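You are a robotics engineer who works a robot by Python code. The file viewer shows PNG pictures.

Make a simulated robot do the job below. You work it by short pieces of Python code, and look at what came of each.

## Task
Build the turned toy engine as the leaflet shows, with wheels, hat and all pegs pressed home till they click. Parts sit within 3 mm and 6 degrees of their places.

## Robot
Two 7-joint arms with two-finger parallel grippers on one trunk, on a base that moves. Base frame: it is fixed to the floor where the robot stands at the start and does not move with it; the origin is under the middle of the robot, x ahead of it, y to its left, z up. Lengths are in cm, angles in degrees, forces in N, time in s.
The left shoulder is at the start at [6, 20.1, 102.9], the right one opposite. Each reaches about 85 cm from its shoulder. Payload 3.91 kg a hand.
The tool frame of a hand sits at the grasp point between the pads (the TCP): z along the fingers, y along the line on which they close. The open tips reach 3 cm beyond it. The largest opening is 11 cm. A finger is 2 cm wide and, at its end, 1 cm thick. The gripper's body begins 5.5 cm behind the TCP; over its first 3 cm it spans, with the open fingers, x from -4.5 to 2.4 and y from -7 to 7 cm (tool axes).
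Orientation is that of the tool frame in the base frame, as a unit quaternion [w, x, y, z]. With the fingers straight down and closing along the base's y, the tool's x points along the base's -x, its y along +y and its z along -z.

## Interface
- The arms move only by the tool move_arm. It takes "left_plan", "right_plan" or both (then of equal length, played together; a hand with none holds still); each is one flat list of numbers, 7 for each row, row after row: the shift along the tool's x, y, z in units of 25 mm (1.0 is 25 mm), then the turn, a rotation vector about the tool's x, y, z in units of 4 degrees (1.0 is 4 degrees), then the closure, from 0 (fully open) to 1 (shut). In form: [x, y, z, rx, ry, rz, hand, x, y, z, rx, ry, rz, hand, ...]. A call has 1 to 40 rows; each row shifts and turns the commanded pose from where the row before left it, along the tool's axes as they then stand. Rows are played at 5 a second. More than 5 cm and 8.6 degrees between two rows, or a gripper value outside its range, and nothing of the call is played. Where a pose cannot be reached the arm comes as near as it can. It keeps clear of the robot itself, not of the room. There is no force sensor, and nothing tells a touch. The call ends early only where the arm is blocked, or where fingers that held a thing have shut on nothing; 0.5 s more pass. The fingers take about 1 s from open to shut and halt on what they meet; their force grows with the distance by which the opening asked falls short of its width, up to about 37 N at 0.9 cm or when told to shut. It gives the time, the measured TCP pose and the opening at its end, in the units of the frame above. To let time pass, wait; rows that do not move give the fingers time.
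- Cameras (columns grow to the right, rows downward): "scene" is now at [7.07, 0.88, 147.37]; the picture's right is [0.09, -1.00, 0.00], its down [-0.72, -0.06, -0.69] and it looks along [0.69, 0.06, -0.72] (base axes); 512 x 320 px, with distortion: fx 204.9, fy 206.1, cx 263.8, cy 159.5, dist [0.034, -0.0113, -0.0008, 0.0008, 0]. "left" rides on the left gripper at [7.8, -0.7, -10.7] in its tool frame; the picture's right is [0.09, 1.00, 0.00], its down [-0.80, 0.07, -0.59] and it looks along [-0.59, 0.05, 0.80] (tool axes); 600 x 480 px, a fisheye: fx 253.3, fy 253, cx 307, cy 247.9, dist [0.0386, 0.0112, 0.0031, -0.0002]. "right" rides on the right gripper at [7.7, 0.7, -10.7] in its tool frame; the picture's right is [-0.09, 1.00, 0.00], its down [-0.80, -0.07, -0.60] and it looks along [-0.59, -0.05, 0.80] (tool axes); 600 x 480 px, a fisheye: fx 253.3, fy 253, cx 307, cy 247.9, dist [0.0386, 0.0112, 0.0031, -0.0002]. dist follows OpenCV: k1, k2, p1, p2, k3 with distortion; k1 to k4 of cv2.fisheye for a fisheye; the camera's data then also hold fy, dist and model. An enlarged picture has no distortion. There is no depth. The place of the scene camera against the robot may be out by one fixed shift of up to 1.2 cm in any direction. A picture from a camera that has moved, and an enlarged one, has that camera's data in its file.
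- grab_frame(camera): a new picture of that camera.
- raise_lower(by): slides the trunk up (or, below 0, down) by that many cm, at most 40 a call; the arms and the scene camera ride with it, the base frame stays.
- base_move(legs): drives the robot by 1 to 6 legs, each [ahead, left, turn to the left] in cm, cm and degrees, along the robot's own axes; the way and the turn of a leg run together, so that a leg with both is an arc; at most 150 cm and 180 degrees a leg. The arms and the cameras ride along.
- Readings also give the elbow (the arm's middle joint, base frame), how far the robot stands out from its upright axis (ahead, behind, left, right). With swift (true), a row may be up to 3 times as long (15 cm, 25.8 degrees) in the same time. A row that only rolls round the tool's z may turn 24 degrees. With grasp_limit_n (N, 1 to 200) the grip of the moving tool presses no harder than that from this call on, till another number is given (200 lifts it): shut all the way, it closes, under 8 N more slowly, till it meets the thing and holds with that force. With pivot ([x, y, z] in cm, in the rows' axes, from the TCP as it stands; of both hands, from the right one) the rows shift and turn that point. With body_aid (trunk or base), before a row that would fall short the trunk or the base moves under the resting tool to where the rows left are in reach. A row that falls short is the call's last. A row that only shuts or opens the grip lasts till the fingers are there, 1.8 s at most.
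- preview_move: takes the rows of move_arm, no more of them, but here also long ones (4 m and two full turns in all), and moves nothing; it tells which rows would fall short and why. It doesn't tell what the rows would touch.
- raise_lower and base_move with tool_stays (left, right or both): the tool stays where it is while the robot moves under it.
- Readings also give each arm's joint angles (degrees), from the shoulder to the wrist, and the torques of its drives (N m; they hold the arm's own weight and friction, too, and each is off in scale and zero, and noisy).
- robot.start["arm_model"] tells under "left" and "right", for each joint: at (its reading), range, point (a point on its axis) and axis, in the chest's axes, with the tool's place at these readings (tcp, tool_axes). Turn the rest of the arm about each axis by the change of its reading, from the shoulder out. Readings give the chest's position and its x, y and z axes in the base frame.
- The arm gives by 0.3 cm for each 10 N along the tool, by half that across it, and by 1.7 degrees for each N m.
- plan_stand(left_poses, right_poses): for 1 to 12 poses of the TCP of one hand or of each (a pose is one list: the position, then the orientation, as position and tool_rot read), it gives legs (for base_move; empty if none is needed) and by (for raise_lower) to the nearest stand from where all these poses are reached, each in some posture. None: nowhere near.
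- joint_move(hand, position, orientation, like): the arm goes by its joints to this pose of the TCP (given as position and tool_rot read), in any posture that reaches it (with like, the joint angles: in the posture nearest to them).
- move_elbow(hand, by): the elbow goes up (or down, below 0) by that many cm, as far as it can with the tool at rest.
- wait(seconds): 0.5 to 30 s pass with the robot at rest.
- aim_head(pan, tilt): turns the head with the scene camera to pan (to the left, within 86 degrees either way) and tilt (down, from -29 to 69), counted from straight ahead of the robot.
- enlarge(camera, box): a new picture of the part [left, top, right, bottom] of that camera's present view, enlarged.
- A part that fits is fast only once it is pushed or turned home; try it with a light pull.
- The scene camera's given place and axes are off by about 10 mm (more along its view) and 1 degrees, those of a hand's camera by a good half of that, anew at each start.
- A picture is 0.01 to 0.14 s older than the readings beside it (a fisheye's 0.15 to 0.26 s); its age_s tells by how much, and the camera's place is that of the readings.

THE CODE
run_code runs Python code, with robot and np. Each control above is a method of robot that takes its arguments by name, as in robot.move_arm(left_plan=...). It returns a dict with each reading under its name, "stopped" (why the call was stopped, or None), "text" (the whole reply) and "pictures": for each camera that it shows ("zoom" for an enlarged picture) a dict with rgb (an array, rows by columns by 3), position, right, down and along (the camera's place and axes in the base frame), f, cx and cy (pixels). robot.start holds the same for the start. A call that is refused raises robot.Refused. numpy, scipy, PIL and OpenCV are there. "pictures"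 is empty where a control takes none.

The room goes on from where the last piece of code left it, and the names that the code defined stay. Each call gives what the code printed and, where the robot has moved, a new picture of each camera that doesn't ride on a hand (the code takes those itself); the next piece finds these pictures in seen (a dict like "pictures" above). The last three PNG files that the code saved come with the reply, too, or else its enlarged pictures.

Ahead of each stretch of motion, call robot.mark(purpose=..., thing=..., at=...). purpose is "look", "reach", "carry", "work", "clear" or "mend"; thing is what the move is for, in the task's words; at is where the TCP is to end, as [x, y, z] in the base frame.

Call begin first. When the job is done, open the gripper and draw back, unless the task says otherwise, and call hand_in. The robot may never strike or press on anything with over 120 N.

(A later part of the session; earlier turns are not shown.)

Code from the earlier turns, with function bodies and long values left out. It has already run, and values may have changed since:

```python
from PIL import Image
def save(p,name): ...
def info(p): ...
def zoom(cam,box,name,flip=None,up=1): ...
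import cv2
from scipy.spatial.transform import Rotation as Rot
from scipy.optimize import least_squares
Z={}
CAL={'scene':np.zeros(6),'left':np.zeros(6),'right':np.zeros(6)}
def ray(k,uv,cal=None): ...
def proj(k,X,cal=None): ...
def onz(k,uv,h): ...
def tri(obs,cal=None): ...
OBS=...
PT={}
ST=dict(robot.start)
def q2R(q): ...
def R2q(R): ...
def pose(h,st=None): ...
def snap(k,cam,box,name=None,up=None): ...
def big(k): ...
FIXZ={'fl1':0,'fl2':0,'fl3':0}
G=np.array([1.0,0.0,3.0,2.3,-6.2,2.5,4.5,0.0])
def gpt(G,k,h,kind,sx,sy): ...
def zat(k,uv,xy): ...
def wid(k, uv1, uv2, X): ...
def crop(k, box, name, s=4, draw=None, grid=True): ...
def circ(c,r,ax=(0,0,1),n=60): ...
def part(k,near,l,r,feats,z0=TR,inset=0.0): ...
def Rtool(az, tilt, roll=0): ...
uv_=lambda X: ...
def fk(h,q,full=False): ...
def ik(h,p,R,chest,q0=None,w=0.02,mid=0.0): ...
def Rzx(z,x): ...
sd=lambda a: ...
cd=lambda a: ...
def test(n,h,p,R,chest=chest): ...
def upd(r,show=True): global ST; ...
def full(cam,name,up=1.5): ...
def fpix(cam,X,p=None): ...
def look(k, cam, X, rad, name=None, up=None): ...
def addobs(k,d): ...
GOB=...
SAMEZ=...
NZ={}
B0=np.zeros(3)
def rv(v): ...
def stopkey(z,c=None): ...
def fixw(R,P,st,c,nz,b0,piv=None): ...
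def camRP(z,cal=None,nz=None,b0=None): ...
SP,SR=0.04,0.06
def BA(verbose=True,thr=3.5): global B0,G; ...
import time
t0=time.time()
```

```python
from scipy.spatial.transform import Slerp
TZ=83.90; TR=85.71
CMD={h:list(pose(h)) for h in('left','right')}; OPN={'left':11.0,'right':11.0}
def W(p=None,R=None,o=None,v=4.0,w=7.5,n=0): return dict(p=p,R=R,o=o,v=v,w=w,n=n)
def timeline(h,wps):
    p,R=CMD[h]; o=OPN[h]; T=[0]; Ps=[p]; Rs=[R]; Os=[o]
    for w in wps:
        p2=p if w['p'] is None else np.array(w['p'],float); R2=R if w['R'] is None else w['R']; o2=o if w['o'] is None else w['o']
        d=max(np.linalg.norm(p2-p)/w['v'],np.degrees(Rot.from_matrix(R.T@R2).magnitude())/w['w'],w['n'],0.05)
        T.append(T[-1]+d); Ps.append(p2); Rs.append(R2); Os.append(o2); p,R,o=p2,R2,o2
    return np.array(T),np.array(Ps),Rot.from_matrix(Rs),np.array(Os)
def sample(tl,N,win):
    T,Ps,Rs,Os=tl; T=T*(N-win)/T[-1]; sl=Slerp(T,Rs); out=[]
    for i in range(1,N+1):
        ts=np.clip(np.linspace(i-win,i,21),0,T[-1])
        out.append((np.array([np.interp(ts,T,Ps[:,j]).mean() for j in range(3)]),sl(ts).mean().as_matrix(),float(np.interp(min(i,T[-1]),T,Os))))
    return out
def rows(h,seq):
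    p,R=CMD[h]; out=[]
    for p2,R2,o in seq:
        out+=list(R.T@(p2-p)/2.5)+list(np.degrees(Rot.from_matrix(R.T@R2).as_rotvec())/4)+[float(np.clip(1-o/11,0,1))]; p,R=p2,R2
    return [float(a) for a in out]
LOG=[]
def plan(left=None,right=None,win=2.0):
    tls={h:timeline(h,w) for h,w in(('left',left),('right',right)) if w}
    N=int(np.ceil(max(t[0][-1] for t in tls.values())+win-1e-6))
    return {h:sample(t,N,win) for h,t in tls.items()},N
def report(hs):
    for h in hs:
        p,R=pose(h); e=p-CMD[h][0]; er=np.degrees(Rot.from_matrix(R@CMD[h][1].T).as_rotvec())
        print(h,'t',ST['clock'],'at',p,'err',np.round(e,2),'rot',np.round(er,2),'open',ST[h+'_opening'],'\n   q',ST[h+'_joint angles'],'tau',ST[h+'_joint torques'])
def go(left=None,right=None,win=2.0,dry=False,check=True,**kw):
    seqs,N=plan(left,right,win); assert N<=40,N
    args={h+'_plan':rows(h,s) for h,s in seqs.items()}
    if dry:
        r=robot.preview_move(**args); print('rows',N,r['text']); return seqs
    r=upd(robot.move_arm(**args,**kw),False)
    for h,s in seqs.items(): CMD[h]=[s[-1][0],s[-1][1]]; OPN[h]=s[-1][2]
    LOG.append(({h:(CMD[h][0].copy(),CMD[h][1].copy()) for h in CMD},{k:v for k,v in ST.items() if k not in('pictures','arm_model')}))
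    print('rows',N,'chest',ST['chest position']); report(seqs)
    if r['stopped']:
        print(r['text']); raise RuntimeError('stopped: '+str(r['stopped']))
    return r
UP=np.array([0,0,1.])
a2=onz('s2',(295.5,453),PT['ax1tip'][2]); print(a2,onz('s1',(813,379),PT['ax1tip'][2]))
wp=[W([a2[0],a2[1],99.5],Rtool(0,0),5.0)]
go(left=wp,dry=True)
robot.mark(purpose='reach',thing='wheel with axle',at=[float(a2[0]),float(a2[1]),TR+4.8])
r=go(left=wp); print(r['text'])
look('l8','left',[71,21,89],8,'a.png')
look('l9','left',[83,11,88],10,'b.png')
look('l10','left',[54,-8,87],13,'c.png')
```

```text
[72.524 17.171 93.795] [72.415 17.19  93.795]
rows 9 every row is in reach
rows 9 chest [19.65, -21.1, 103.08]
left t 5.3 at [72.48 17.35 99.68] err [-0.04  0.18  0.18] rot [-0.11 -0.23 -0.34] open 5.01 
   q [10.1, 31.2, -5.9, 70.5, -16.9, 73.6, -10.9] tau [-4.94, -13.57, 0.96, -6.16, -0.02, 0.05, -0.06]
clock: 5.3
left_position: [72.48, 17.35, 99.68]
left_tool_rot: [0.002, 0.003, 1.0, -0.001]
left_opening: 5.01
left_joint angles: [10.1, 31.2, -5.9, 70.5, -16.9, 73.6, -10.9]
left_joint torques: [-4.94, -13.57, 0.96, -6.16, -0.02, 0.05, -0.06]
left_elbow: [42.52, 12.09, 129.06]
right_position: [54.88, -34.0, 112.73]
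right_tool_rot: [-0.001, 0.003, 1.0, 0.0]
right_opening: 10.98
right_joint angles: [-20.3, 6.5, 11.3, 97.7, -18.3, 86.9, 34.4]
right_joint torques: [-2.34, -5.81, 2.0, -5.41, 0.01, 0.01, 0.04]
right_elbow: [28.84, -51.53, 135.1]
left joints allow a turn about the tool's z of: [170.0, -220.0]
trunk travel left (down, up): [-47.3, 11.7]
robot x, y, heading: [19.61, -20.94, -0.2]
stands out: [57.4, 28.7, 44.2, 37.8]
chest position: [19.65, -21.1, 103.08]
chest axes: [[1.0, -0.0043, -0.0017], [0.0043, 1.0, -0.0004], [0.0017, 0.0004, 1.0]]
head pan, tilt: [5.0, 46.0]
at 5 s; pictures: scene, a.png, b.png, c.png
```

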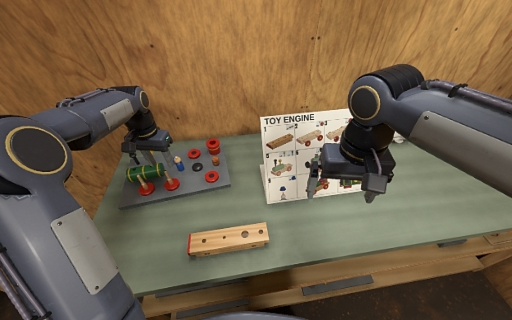

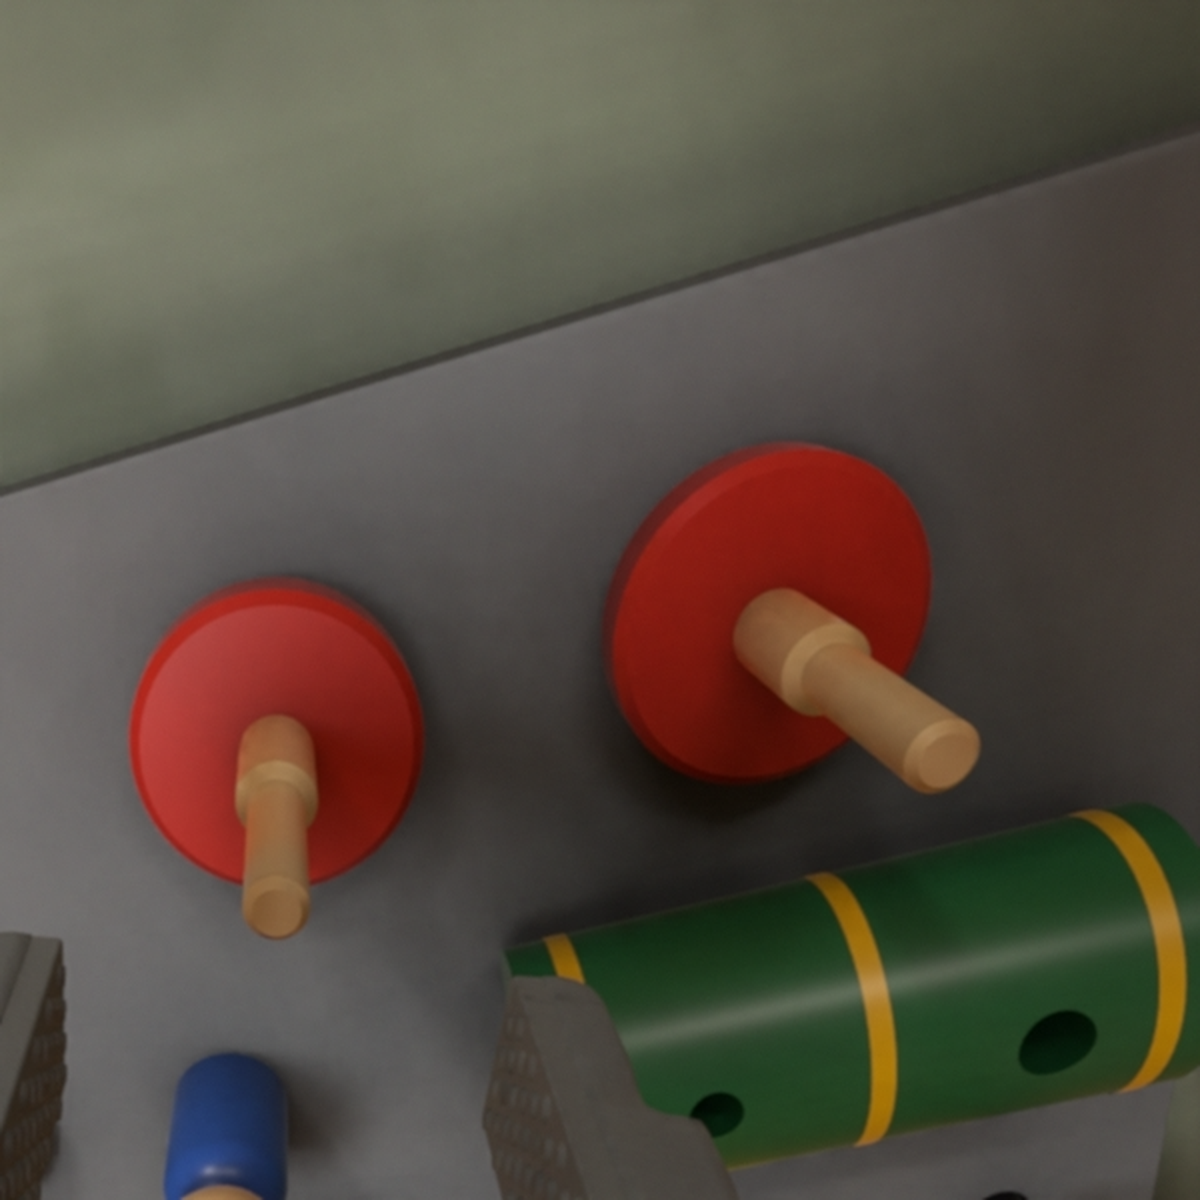

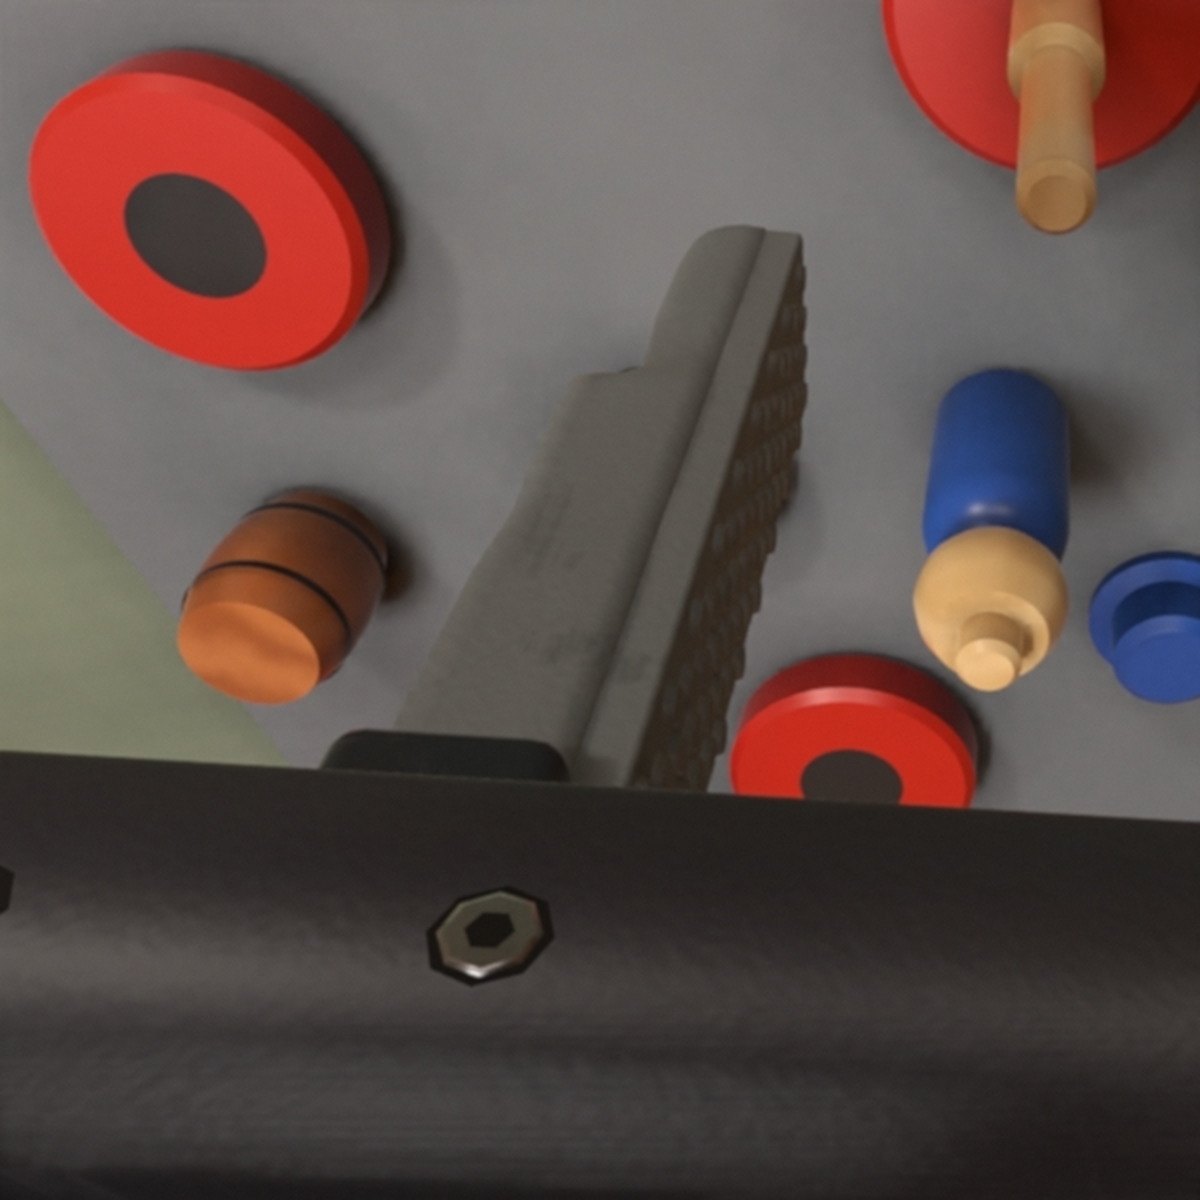

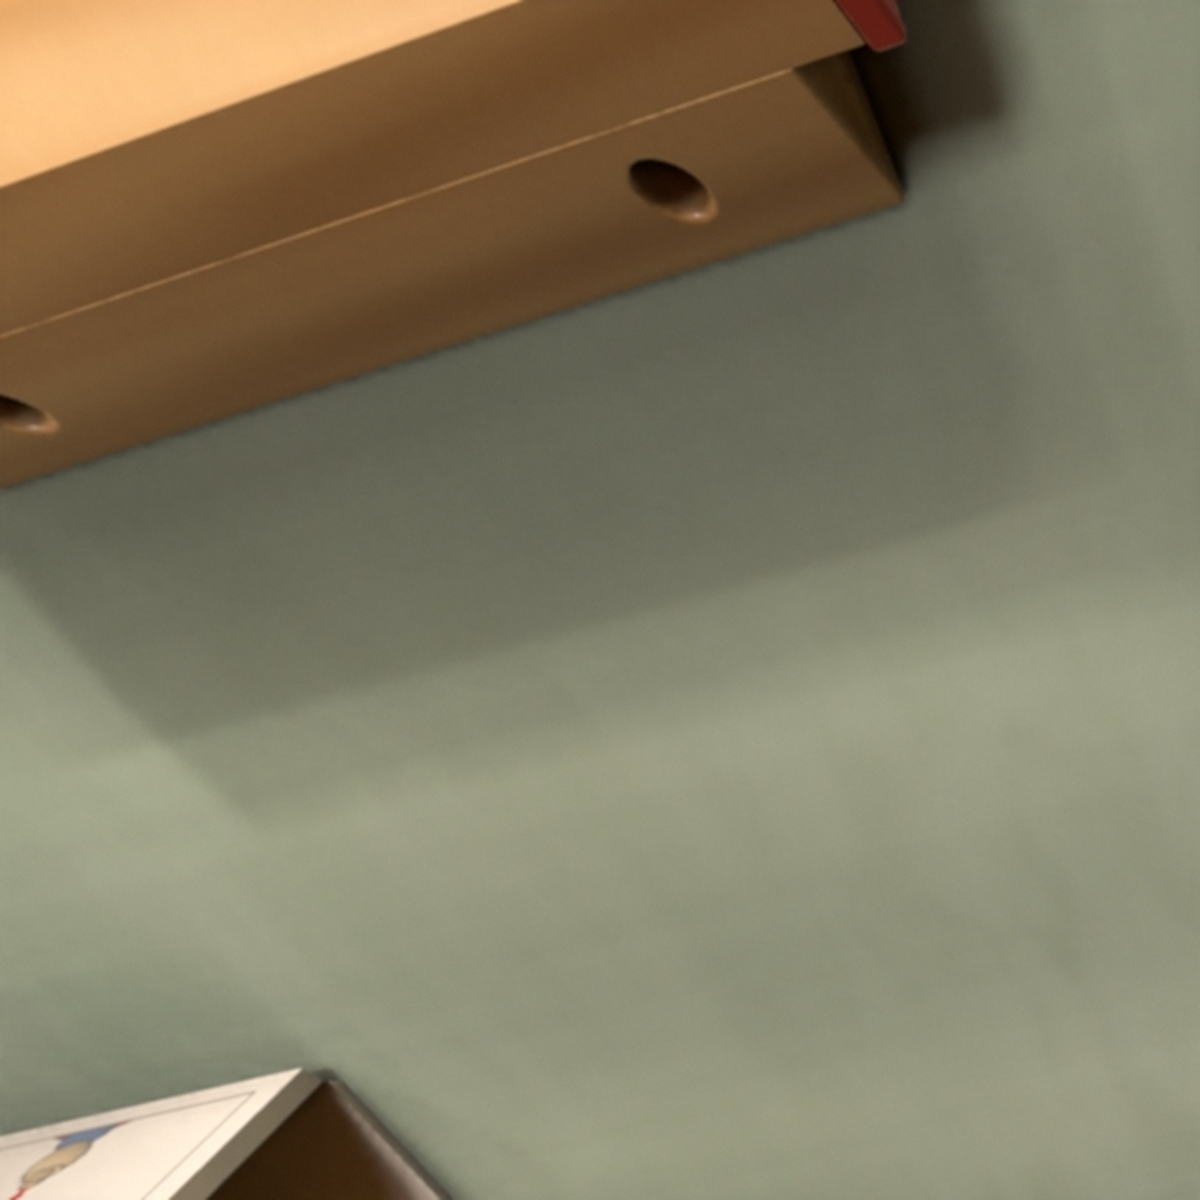

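```python
snap('s8','scene',[160,132,245,196],'a.png')
snap('s9','scene',[112,135,197,212],'b.png')
snap('l11','left',[240,180,385,300],'c.png')
print({a:b for a,b in info(Z['s8']).items() if a!='st'})
```

```text
{'position': array([ 26.59, -20.15, 147.36]), 'right': array([ 0.083, -0.997,  0.   ]), 'down': array([-0.719, -0.06 , -0.693]), 'along': array([ 0.691,  0.057, -0.721]), 'f': 1031.1, 'cx': 562.7, 'cy': 137.3, 'age_s': 0.046, 'cam': 'scene', 'up': 2.5}
at 5 s; pictures: a.png, b.png, c.png
```

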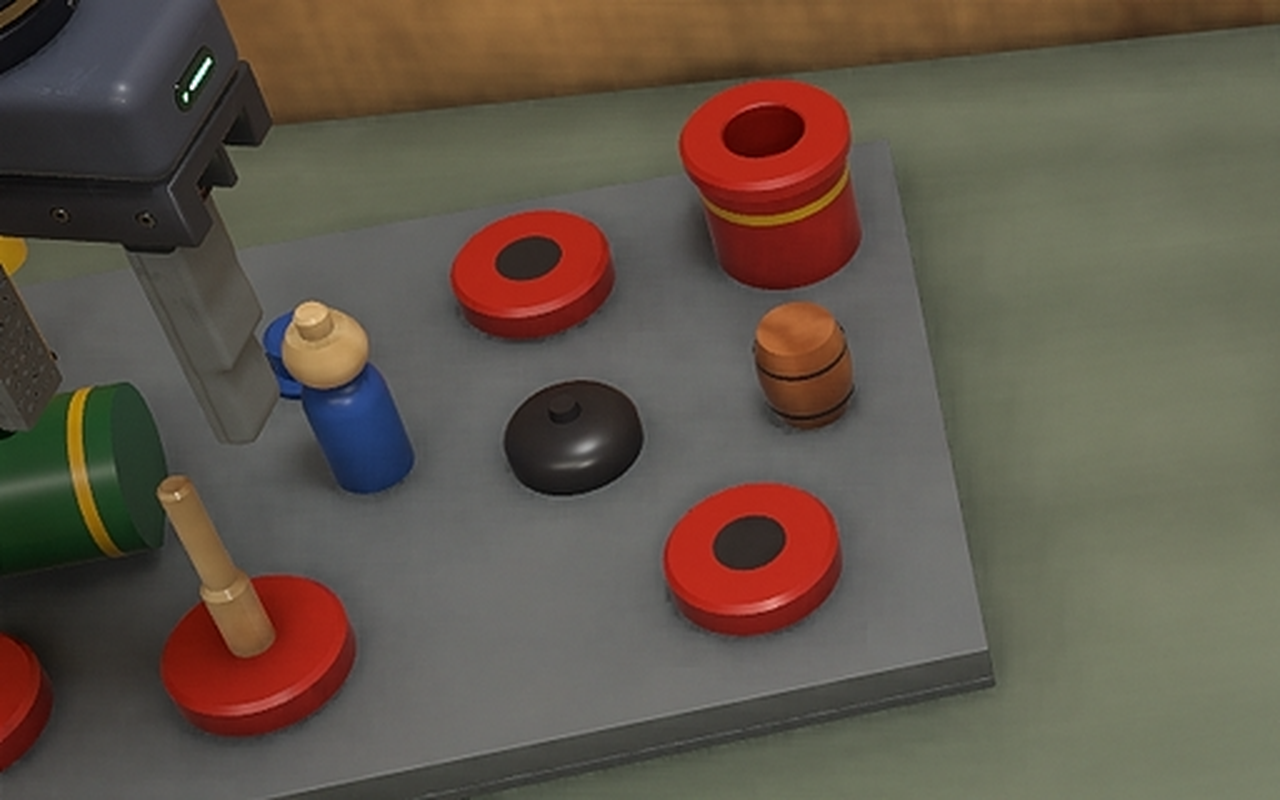

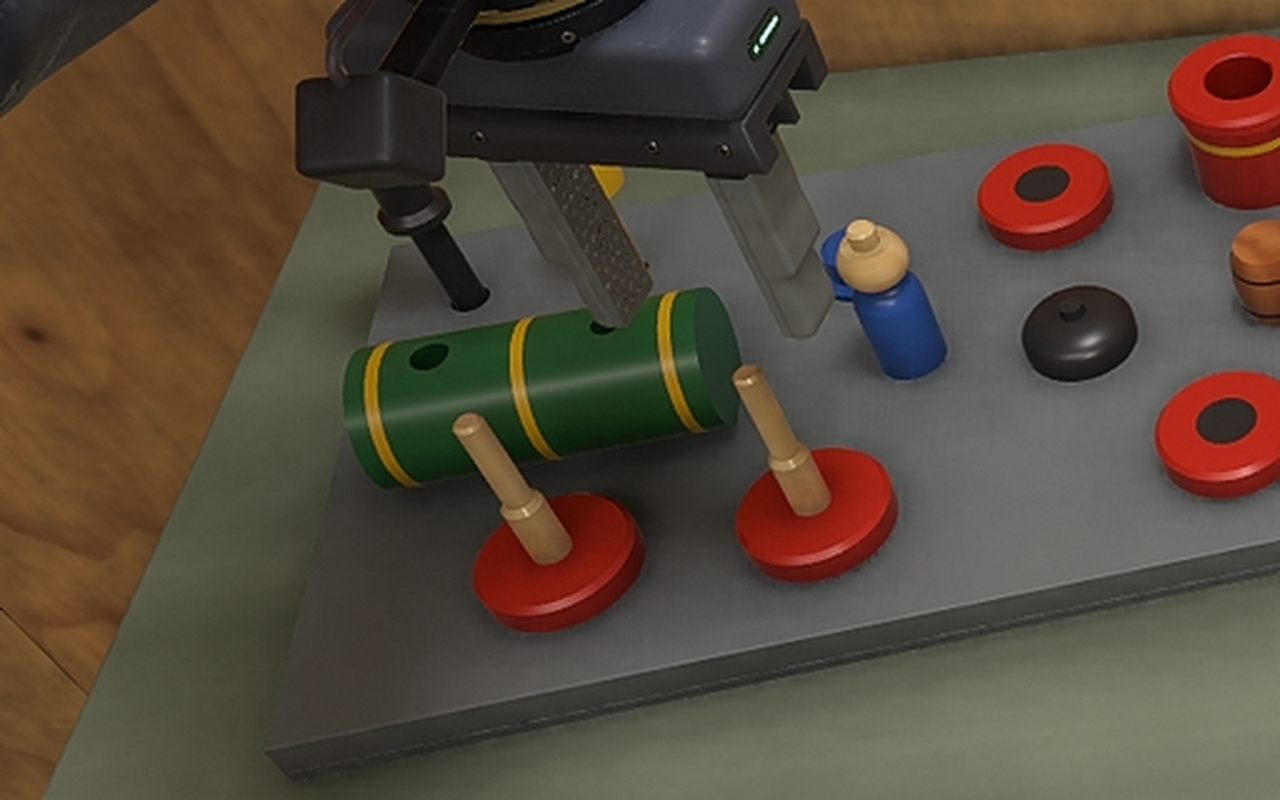

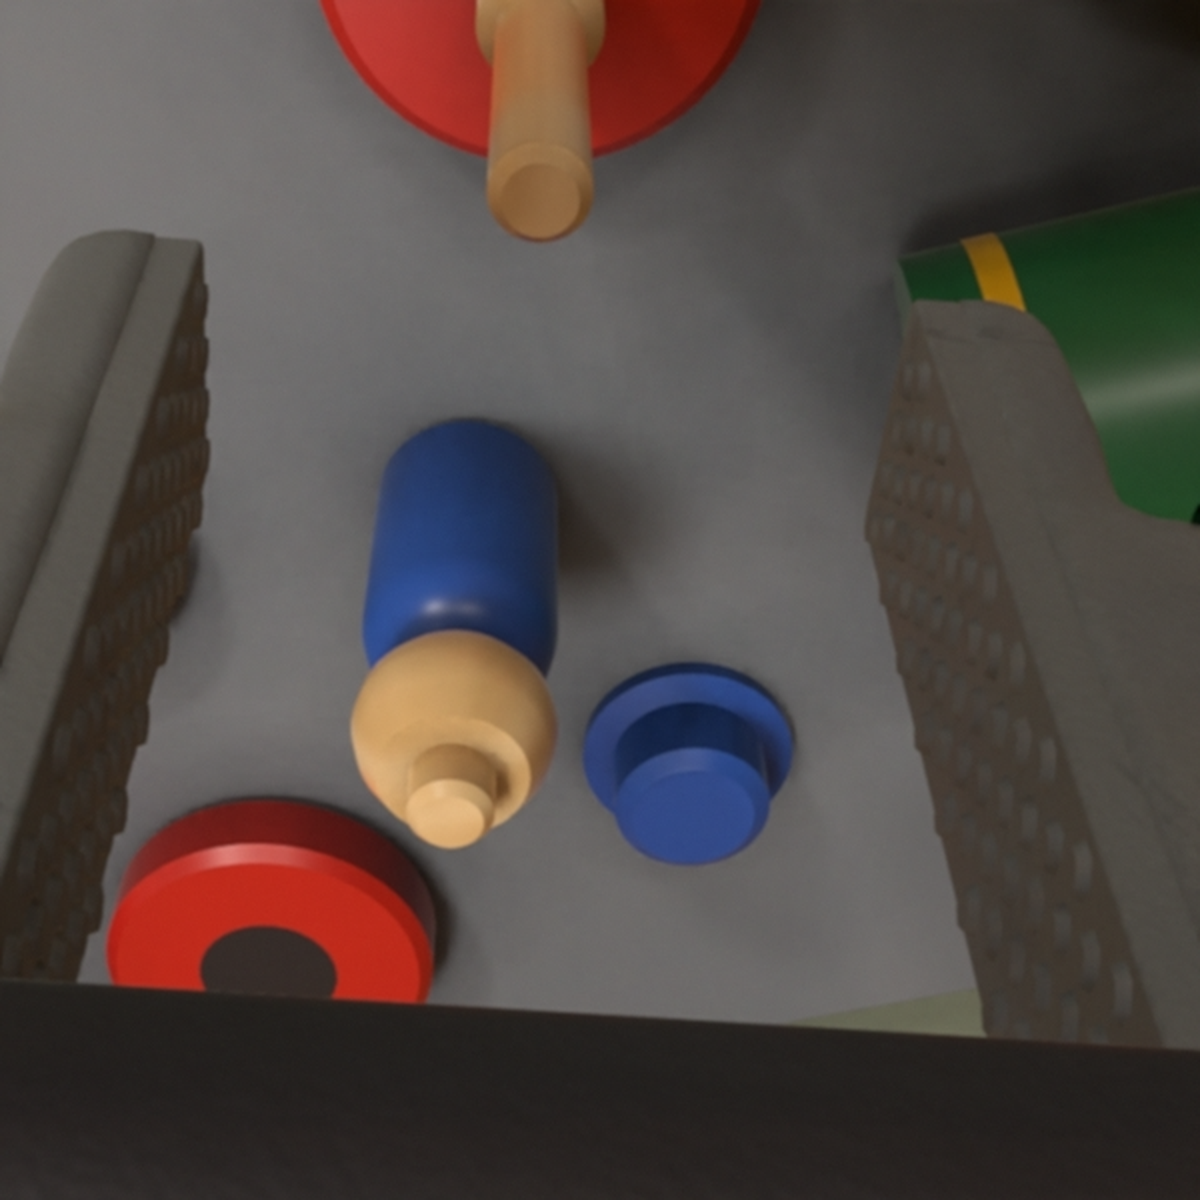

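```python
addobs('l8',{'ax1tip':(944.5,759.5),'ax2tip':(276.5,912),'b_h1':(1057.5,1042.5),'b_h2':(717,1115)})
addobs('l9',{'wBhub':(195.5,235.5),'bartop':(249.5,652),'drvtop':(986.5,668.5)})
addobs('l11',{'ax2tip':(540.5,200),'drvtop':(449,821.5),'hattop':(691,816),'wAhub':(268,972)})
addobs('s8',{'ax2tip':(173,486),'drvtop':(310,312),'wAhub':(528.5,257.5),'wBhub':(749,543),'bartop':(796.5,329),'cabtop':(763,131.5),'knob':(563,402),'tray_tr':(988,648),'tray_br':(995,685)})
addobs('s9',{'ax1tip':(467,422),'b_h1':(428.5,356.5),'tray_tl':(265,752),'tray_bl':(290,780)})
addobs('s2',{'ax2tip':(295.5,453),'drvtop':(361,307),'wAhub':(500.5,293.5),'bartop':(833,348),'cabtop':(761,154),'hattop':(278.5,359)})
GOB+=[('l11','left','tip',1,-1,(201,241)),('l11','left','tip',1,1,(913,301)),('l11','left','tip',-1,1,(865,535)),('s9','left','si',1,1,(479,137)),('s9','left','si',1,-1,(653,147)),('s9','left','so',1,-1,(724,150.5))]
SAMEZ+=[['ax1tip','ax2tip'],['wAhub','wBhub']]
SP,SR=0.055,0.08
BA(['h_chim','h_dome','h_cab','h_bar','ax_f','ax_r','b_fn','tray_tl','ax1tip','ax2tip','b_h1','b_h2','wAhub','wBhub','knob','bartop','cabtop','drvtop','hattop'])
```

```text
cost 86.6 n 438 params 191
scene [-0.03  -0.999  1.707  0.596  0.213  0.233] sd [0.074 0.11  0.115 0.112 0.076 0.072]
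left [-0.24   0.096  0.611 -0.021  0.593  0.028] sd [0.013 0.049 0.073 0.114 0.064 0.055]
right [-0.211  0.329 -0.208 -0.194  0.251 -0.209] sd [0.013 0.05  0.074 0.113 0.06  0.056]
G [ 0.955  0.069  3.     2.309 -6.344  2.537  4.621  0.002] B0 [ 0.111 -0.083  0.012]
  big ('tray_tl', 'sgL') [-3.579  0.127]
  big ('lfA', 'left', 'tip', 1, -1) [-0.963  4.162]
  big ('lfA', 'left', 'tip', -1, -1) [-2.192  3.897]
  big ('lfB', 'left', 'tip', 1, 1) [-7.286  5.063]
  big ('lfB', 'left', 'tip', -1, 1) [-3.706  3.71 ]
  big ('lfB', 'left', 'so', 1, 1) [-3.649 -0.404]
  big ('s6', 'left', 'tip', -1, 1) [-3.662  0.917]
  big ('l11', 'left', 'tip', 1, -1) [ 8.166 -5.924]
  big ('l11', 'left', 'tip', 1, 1) [13.899 -5.472]
  big ('l11', 'left', 'tip', -1, 1) [ 11.446 -15.666]
('left', 0.0) [-0.013  0.002 -0.039 -0.105 -0.064 -0.063]
('left', 2.3) [-0.044 -0.01   0.086  0.054  0.011  0.039]
('left', 5.3) [ 0.067 -0.03  -0.029  0.009 -0.003  0.021]
('right', 0.0) [ 0.012  0.035  0.014  0.036  0.042 -0.002]
('right', 2.3) [-0.018  0.003 -0.015 -0.043  0.02   0.076]
('scene', 0.0) [ 0.005 -0.041  0.037  0.032  0.043  0.013]
('scene', 2.3) [-0.015  0.022 -0.015 -0.048 -0.061  0.022]
('scene', 5.3) [ 0.012  0.017 -0.021  0.015  0.011 -0.037]
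h_chim [52.32  -0.729 87.65 ] [0.068 0.045 0.084]
h_dome [53.702 -6.351 87.646] [0.069 0.044 0.084]
h_cab [ 55.13  -12.269  87.643] [0.071 0.046 0.085]
h_bar [ 56.28  -16.932  87.643] [0.073 0.048 0.085]
ax_f [49.709 -1.869 85.12 ] [0.072 0.047 0.089]
ax_r [ 52.933 -15.067  85.122] [0.076 0.05  0.089]
b_fn [48.956  1.174 83.945] [0.072 0.049 0.088]
tray_tl [62.006 31.846 85.76 ] [0.08  0.075 0.094]
ax1tip [69.579 25.213 93.92 ] [0.075 0.065 0.096]
b_h1 [74.989 30.986 90.512] [0.114 0.135 0.159]
b_h2 [76.903 25.488 90.582] [0.111 0.083 0.139]
wBhub [76.952  3.681 87.207] [0.086 0.047 0.101]
knob [81.733 10.789 87.631] [0.167 0.076 0.172]
ax2tip [72.294 17.161 93.932] [0.075 0.049 0.097]
bartop [84.141  3.685 89.107] [0.102 0.056 0.109]
drvtop [80.29  16.81  92.738] [0.104 0.054 0.116]
hattop [84.673 20.491 87.274] [0.207 0.076 0.221]
wAhub [88.552 14.229 87.204] [0.117 0.062 0.104]
cabtop [91.582  6.362 90.73 ] [0.225 0.079 0.187]
at 5 s; pictures: none, as the robot has not moved
```

```python
def tpose(k,h):
    st=Z[k]['st']; p,R=pose(h,st); R,p=fixw(R,p,st,h,NZ,B0); return p,R
def cam_in_tool(k):
    h=Z[k]['cam']; p,R=pose(h,Z[k]['st']); camRP(Z[k]); return R.T@(np.array(Z[k]['position'])-p), np.degrees(Rot.from_matrix(R.T@Z[k]['_R']).as_rotvec())
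for k in ('lfA','l4','l9','rfA','r3'): print(k,*cam_in_tool(k),Z[k]['st'][Z[k]['cam']+'_tool_rot'])
p,R=tpose('l9','left'); print(proj('l9',p+R@np.array([G[3],-G[5],G[4]])),(489,930))
```

```text
lfA [  7.681  -0.56  -10.685] [-29.533 -26.969  81.827] [-0.001, 0.0, 1.0, 0.0]
l4 [  7.569  -0.591 -10.614] [-29.497 -26.877  81.919] [-0.001, 0.002, 1.0, -0.001]
l9 [  7.524  -0.646 -10.619] [-29.449 -26.867  81.793] [0.002, 0.003, 1.0, -0.001]
rfA [  7.871   0.7   -10.564] [-27.621 -30.221  91.428] [-0.001, 0.0, 1.0, 0.0]
r3 [  7.777   0.703 -10.669] [-27.78  -30.185  91.4  ] [-0.002, 0.003, 1.0, 0.0]
[501.096 923.064] (489, 930)
at 5 s; pictures: none, as the robot has not moved
```

```python
XT={'left':np.array([7.8,-0.7,-10.7]),'right':np.array([7.7,0.7,-10.7])}
XR={}
def updXR():
    for h in XT:
        d={z['st']['clock']:z for z in Z.values() if z['cam']==h}
        for z in d.values(): camRP(z)
        XR[h]=Rot.from_matrix([pose(h,z['st'])[1].T@z['_R'] for z in d.values()]).mean().as_matrix()
updXR()
CAMS={}
for z in Z.values(): CAMS[stopkey(z)]={a:z[a] for a in('position','right','down','along','cam','st')}
def reccams():
    st={a:b for a,b in ST.items() if a not in('pictures','arm_model')}
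    for c in ('left','right'):
        if (c,ST['clock']) not in CAMS:
            p=full(c,None); CAMS[(c,ST['clock'])]={**{a:p[a] for a in('position','right','down','along')},'cam':c,'st':st}
reccams()
BI={'left':np.zeros(6),'right':np.zeros(6)}  # world bias of the camera reading, of the TCP reading
def readRP(z,nz=None,b0=None,bi=None):
    nz=NZ if nz is None else nz; b0=B0 if b0 is None else b0; bi=BI if bi is None else bi
    if '_R' not in z:
        R=np.array([z['right'],z['down'],z['along']],float).T; U_,_,Vt=np.linalg.svd(R); z['_R']=U_@Vt
    R=z['_R']; P=np.array(z['position'],float); c=z['cam']; st=z.get('st')
    if c in bi: P=P+bi[c][:3]
    if st is not None:
        n=nz.get((c,st['clock']))
        if n is not None: R=rv(n[3:])@R; P=P+n[:3]
        if st['clock']<0.5: D=rv([0,0,b0[2]]); R=D@R; P=D@P+[b0[0],b0[1],0]
    return R,P
def camRP(z,cal=None,nz=None,b0=None,bi=None):
    cal=(cal or CAL)[z['cam']]; R,P=readRP(z,nz,b0,bi); return R@rv(cal[3:]),P+R@cal[:3]
def tool(h,clock=None,nz=None,b0=None,bi=None):
    R,P=readRP(CAMS[(h,ST['clock'] if clock is None else clock)],nz,b0,bi); Rt=R@XR[h].T; return P-Rt@XT[h],Rt
SP,SR=0.05,0.04
def BA(verbose=True,thr=3.5):
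    global G,B0
    updXR()
    names=[n for n in OBS if len(OBS[n])>1]
    for n in names:
        if n not in PT: PT[n]=tri(OBS[n])[0]
    keys=sorted({stopkey(Z[k]) for n in names for k in OBS[n]}|{stopkey(Z[g[0]],g[1]) for g in GOB}|{stopkey(Z[g[0]]) for g in GOB})
    ng=len(G); o1=18+ng; o2=o1+15; o3=o2+6*len(keys)
    x0=np.concatenate([CAL['scene'],CAL['left'],CAL['right'],G,B0,BI['left'],BI['right']]+[NZ.get(k,np.zeros(6)) for k in keys]+[PT[n] for n in names])
    L=[(i,k,uv) for i,n in enumerate(names) for k,uv in OBS[n].items()]
    allk=[l[1] for l in L]+[g[0] for g in GOB]
    rep={}
    for k in allk: rep.setdefault(stopkey(Z[k]),k)
    rk=list(rep); ci=np.array([rk.index(stopkey(Z[k])) for k in allk]); K=np.array([[Z[k][a] for a in('f','cx','cy','up')] for k in allk])
    UV=np.array([l[2] for l in L]+[g[5] for g in GOB],float); Wt=np.array([1.3]*len(L)+[2.0]*len(GOB))[:,None]; pi=np.array([l[0] for l in L])
    ix={n:i for i,n in enumerate(names)}
    hk=[k for k in keys if k[0]!='scene']
    def res(x,raw=False):
        cal={'scene':x[:6],'left':x[6:12],'right':x[12:18]}; g=x[18:o1]; b0=x[o1:o1+3]; bi={'left':x[o1+3:o1+9],'right':x[o1+9:o2]}
        N=x[o2:o3].reshape(-1,6); nz=dict(zip(keys,N)); P=x[o3:].reshape(-1,3)
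        RP=[camRP(Z[rep[k]],cal,nz,b0,bi) for k in rk]; Rs=np.array([a[0] for a in RP]); Ps=np.array([a[1] for a in RP])
        GP=[]; tp={k:tool(k[0],k[1],nz,b0,bi) for k in hk}
        for k,h,kind,sx,sy,uv in GOB:
            st=Z[k]['st']; p,R=tp[(h,st['clock'])]; o=st[h+'_opening']; o=11.0 if o>10.9 else o
            t=[g[7]+sx*g[0],sy*(o/2+g[1]),g[2]] if kind=='tip' else [g[3],sy*(g[5] if kind=='si' else g[6]),g[4]]
            GP.append(p+R@t)
        X=np.vstack([P[pi],GP]); c=np.einsum('ni,nij->nj',X-Ps[ci],Rs[ci])
        e=(K[:,:1]*c[:,:2]/c[:,2:]+K[:,1:3]+0.5)*K[:,3:]-UV
        te=[tp[k][0]-CAMS[k]['st'][k[0]+'_position']-bi[k[0]][3:] for k in hk]
        if raw: return e,te
        r=[(e/Wt).ravel(),[(P[ix[n],2]-FIXZ[n])/0.1 for n in FIXZ],np.ravel(te)/0.055,x[o1+3:o2]/0.1]
        for s in SAMEZ:
            zz=P[[ix[n] for n in s],2]; r.append((zz-zz.mean())/0.01)
        r+=[x[:18]/([1.5]*3+[1]*3+[0.6]*12),[(g[0]-1)/0.2,g[1]/0.1,(g[2]-3)/0.05,g[7]/0.03],b0/0.3,(N/([SP]*3+[SR]*3)).ravel()]
        return np.concatenate(r)
    s=least_squares(res,x0,loss='soft_l1',f_scale=2.0,max_nfev=25,x_scale='jac'); x=s.x
    CAL['scene'],CAL['left'],CAL['right']=x[:6].copy(),x[6:12].copy(),x[12:18].copy(); G=x[18:o1].copy(); B0=x[o1:o1+3].copy()
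    BI['left'],BI['right']=x[o1+3:o1+9].copy(),x[o1+9:o2].copy()
    NZ.update(zip(keys,x[o2:o3].reshape(-1,6).copy()))
    for n,X in zip(names,x[o3:].reshape(-1,3)): PT[n]=X.copy()
    sd_=np.sqrt(np.diag(np.linalg.pinv(s.jac.T@s.jac)))
    print('cost',round(s.cost,1),'n',len(s.fun),'params',len(x))
    for i,c in enumerate(CAL): print(c,CAL[c],'sd',sd_[6*i:6*i+6])
    print('G',G,'B0',B0,'BI',BI)
    E,TE=res(x,True)
    for l,e in zip([(names[l[0]],l[1]) for l in L]+[g[:5] for g in GOB],E):
        if np.linalg.norm(e)>thr: print('  big',l,e)
    if verbose:
        for k in keys: print(k,NZ[k],TE[hk.index(k)] if k in hk else '')
        for n in names:
            if verbose is True or n in verbose: print(n,PT[n],sd_[o3+3*ix[n]:o3+3*ix[n]+3])
KEYP=['h_chim','h_dome','h_cab','h_bar','ax_f','ax_r','b_fn','tray_tl','ax1tip','ax2tip','b_h1','b_h2','wAhub','wBhub','knob','bartop','cabtop','drvtop','hattop']
BA(KEYP); print(tool('left'),CMD['left'][0])
```

```text
cost 72.1 n 465 params 203
scene [-0.079 -0.942  1.696  0.6    0.244  0.24 ] sd [0.077 0.107 0.11  0.085 0.051 0.049]
left [-0.1    0.218  0.725 -0.079  0.467  0.013] sd [0.01  0.045 0.06  0.086 0.043 0.04 ]
right [-0.228  0.134 -0.183 -0.122  0.209 -0.2  ] sd [0.01  0.045 0.061 0.087 0.046 0.043]
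G [ 0.965  0.069  2.994  2.302 -6.357  2.526  4.602  0.002] B0 [ 0.102 -0.023 -0.031] BI {'left': array([-0.198, -0.095, -0.011,  0.028, -0.013, -0.062]), 'right': array([0.09 , 0.059, 0.086, 0.023, 0.043, 0.013])}
  big ('lfB', 'left', 'tip', 1, 1) [-3.418  1.375]
  big ('l11', 'left', 'tip', -1, 1) [ -0.256 -10.176]
('left', 0.0) [-0.01  -0.003 -0.06  -0.025  0.    -0.021] [ 0.008  0.    -0.017]
('left', 2.3) [-0.074 -0.004  0.095  0.081  0.028  0.036] [-0.079  0.041  0.053]
('left', 5.3) [ 0.037 -0.014 -0.021 -0.017 -0.011 -0.01 ] [ 0.08  -0.046 -0.055]
('right', 0.0) [ 0.031  0.024  0.046  0.02  -0.026 -0.01 ] [ 0.019 -0.013 -0.018]
('right', 2.3) [-0.009 -0.01  -0.023 -0.007  0.009  0.029] [-0.012  0.026  0.023]
('scene', 0.0) [-0.017 -0.022  0.038  0.01   0.027  0.02 ] 
('scene', 2.3) [-0.01   0.023 -0.011 -0.029 -0.039  0.002] 
('scene', 5.3) [ 0.03  -0.001 -0.025  0.018  0.008 -0.022] 
h_chim [52.272 -0.7   87.617] [0.079 0.062 0.088]
h_dome [53.648 -6.324 87.615] [0.079 0.061 0.088]
h_cab [ 55.068 -12.244  87.615] [0.08  0.062 0.088]
h_bar [ 56.215 -16.91   87.615] [0.081 0.063 0.088]
ax_f [49.656 -1.838 85.093] [0.08  0.062 0.091]
ax_r [ 52.87  -15.041  85.094] [0.082 0.064 0.091]
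b_fn [48.912  1.206 83.906] [0.08  0.063 0.091]
tray_tl [61.995 31.862 85.709] [0.088 0.086 0.095]
ax1tip [69.542 25.232 93.891] [0.086 0.079 0.097]
b_h1 [74.969 30.999 90.469] [0.114 0.129 0.145]
b_h2 [76.873 25.5   90.55 ] [0.112 0.091 0.13 ]
wBhub [76.895  3.679 87.209] [0.092 0.066 0.1  ]
knob [81.714 10.795 87.598] [0.155 0.085 0.159]
ax2tip [72.254 17.188 93.894] [0.087 0.069 0.097]
bartop [84.086  3.674 89.116] [0.103 0.07  0.106]
drvtop [80.281 16.824 92.688] [0.107 0.072 0.112]
hattop [84.663 20.491 87.236] [0.185 0.084 0.197]
wAhub [88.508 14.215 87.208] [0.113 0.075 0.101]
cabtop [91.536  6.353 90.719] [0.202 0.086 0.169]
(array([72.588, 17.29 , 99.563]), array([[-1.   ,  0.005,  0.003],
       [ 0.005,  1.   , -0.003],
       [-0.003, -0.003, -1.   ]])) [72.524 17.171 99.5  ]
at 5 s; pictures: none, as the robot has not moved
```

```python
GOB=[g for g in GOB if g[:5]!=('l11','left','tip',-1,1)]
def sync(h,wp=1.0,wr=1.0):
    reccams(); p,R=tool(h); d=p-CMD[h][0]; dr=np.degrees(Rot.from_matrix(R@CMD[h][1].T).as_rotvec())
    print('sync',h,d,dr); CMD[h]=[CMD[h][0]+wp*d,rv(dr*wr)@CMD[h][1]]
def report(hs):
    reccams()
    for h in hs:
        p,R=pose(h); p=p+BI[h][3:]; pc,Rc=tool(h); er=np.degrees(Rot.from_matrix(Rc@CMD[h][1].T).as_rotvec())
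        print(h,'t',ST['clock'],'cmd',CMD[h][0],'err',np.round(p-CMD[h][0],2),'camerr',np.round(pc-CMD[h][0],2),'rot',np.round(er,2),'open',ST[h+'_opening'],'\n   q',ST[h+'_joint angles'],'tau',ST[h+'_joint torques'])
def mark(p,t,at): robot.mark(purpose=p,thing=t,at=[float(a) for a in at])
sync('left',1,0.8)
R0=Rtool(0,0)
g=np.array([*PT['ax2tip'][:2],TR+4.9])
mark('reach','wheel with axle',g)
go(left=[W(g,R0,4.0,v=2.5)])
go(left=[W(o=0)],win=0.9,grasp_limit_n=15)
look('l12','left',g,5,'a.png')
```

```text
sync left [0.065 0.12  0.063] [-0.157 -0.194 -0.297]
rows 6 chest [19.59, -20.99, 102.86]
left t 6.9 cmd [72.254 17.188 90.61 ] err [-0.01 -0.34 -0.02] camerr [-0.07 -0.19  0.05] rot [0.34 0.08 0.28] open 3.98 
   q [12.4, 36.9, -7.0, 78.3, -17.7, 59.8, -9.0] tau [-5.02, -14.43, 0.88, -5.27, -0.04, -0.08, -0.09]
rows 1 chest [19.6, -20.99, 102.86]
left t 9.2 cmd [72.254 17.188 90.61 ] err [ 0.04 -0.3  -0.  ] camerr [-0.   -0.13 -0.01] rot [0.09 0.26 0.27] open 1.21 
   q [12.5, 37.0, -7.0, 77.9, -17.5, 60.2, -9.2] tau [-5.12, -13.98, 0.87, -5.52, 0.0, 0.09, -0.07]
at 9 s; pictures: scene, a.png
```

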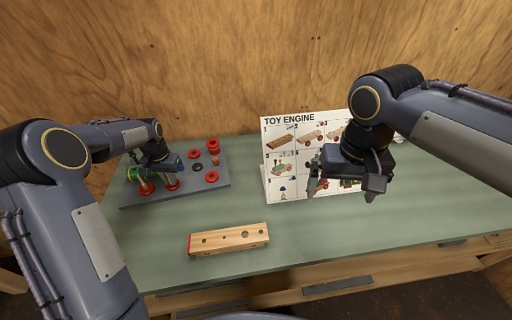

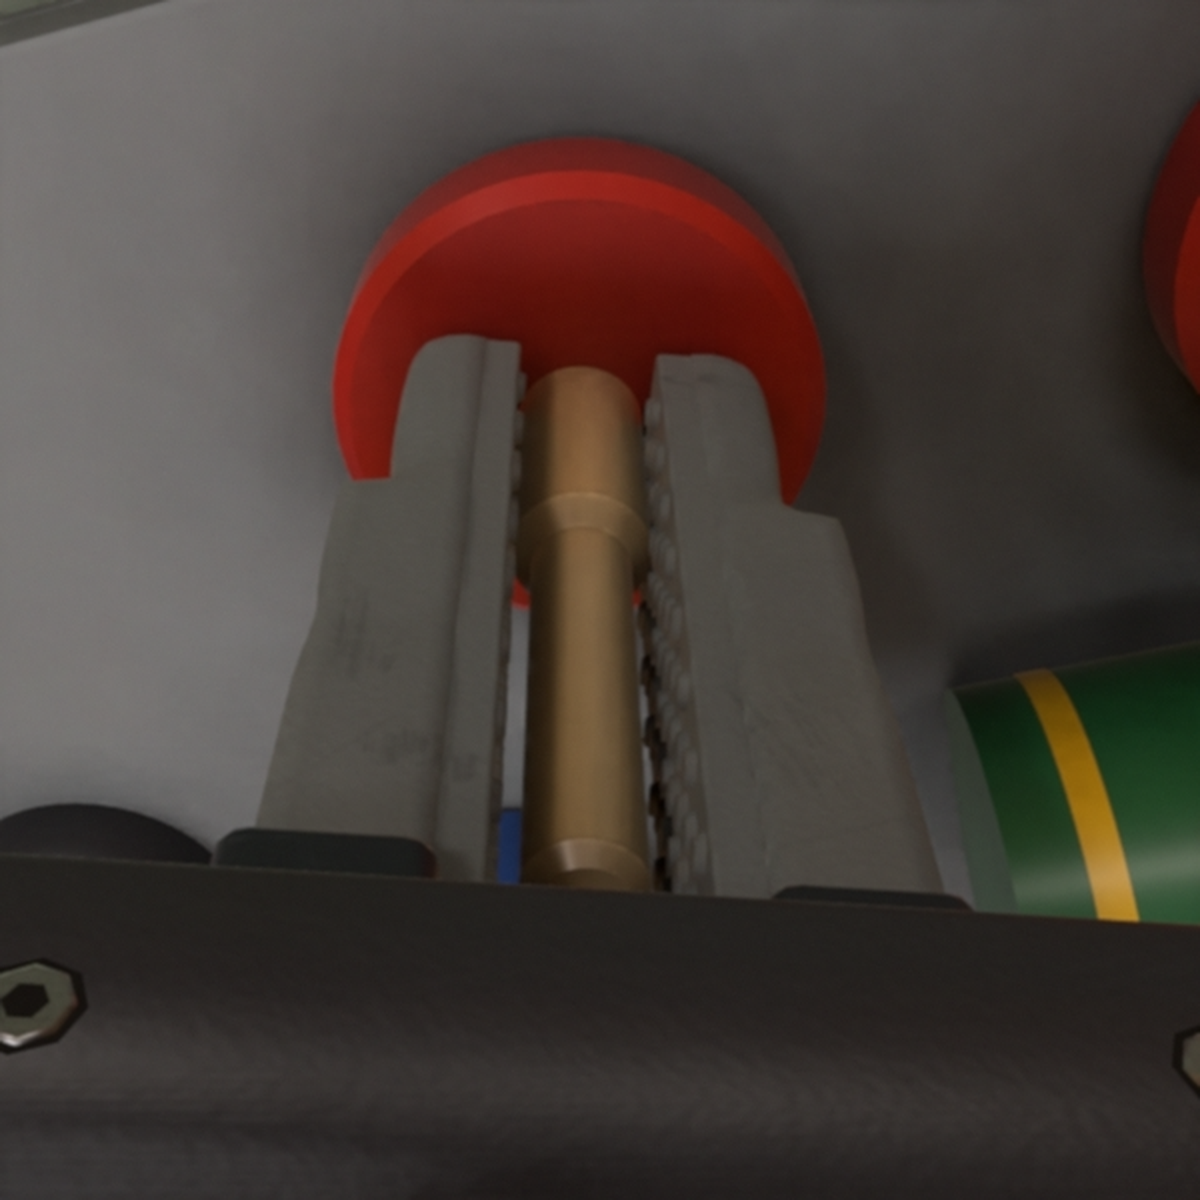

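```python
CMD['left']=[CMD['left'][0]+[-0.02,-0.15,-0.02],rv([0.12,0.14,0.24])@CMD['left'][1]]
p0=CMD['left'][0].copy()
AXR=np.array([61.6,10,TZ]); pl=AXR+[0,0,4.9-0.03]
mark('carry','wheel with axle',pl)
go(left=[W(p0+2.5*UP,R0,v=2),W(pl+4.0*UP,v=3.5),W(pl+0.8*UP,v=2),W(pl,v=0.5)])
up=np.array([*PT['ax1tip'][:2],99.0])
mark('clear','wheel with axle',pl+8.5*UP)
go(left=[W(o=4)],win=0.9)
mark('reach','second wheel with axle',[*PT['ax1tip'][:2],TR+4.9])
go(left=[W(pl+8.5*UP,v=3),W(up-[3,5,0],v=4),W(up,v=3)])
look('l13','left',[71,24,89],8,'a.png')
look('l14','left',AXR+4*UP,5,'b.png')
snap('s10','scene',[112,160,212,240],'c.png')
```

```text
rows 11 chest [19.57, -21.01, 102.86]
left t 11.7 cmd [61.6  10.   88.77] err [-0.15  0.05  0.04] camerr [-0.13 -0.02  0.09] rot [ 0.14  0.26 -0.15] open 1.21 
   q [5.6, 24.0, -8.9, 108.6, -23.0, 45.3, 2.4] tau [-3.9, -9.99, 0.92, -4.13, -0.03, -0.06, -0.1]
rows 1 chest [19.57, -21.01, 102.86]
left t 12.5 cmd [61.6  10.   88.77] err [-0.15  0.08  0.06] camerr [-0.15  0.01  0.11] rot [ 0.13  0.32 -0.15] open 4.02 
   q [5.7, 24.0, -8.9, 108.5, -22.9, 45.4, 2.3] tau [-4.19, -10.24, 1.05, -4.3, -0.03, 0.01, -0.03]
rows 10 chest [19.59, -20.97, 102.86]
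left t 14.9 cmd [69.542 25.232 99.   ] err [-0.32 -0.16 -0.07] camerr [-0.19 -0.22 -0.08] rot [-0.08  0.13 -0.17] open 4.02 
   q [17.5, 29.5, -9.5, 69.8, -14.0, 72.9, -22.2] tau [-4.49, -13.9, 1.11, -5.64, 0.04, -0.02, -0.05]
at 15 s; pictures: scene, a.png, b.png, c.png
```

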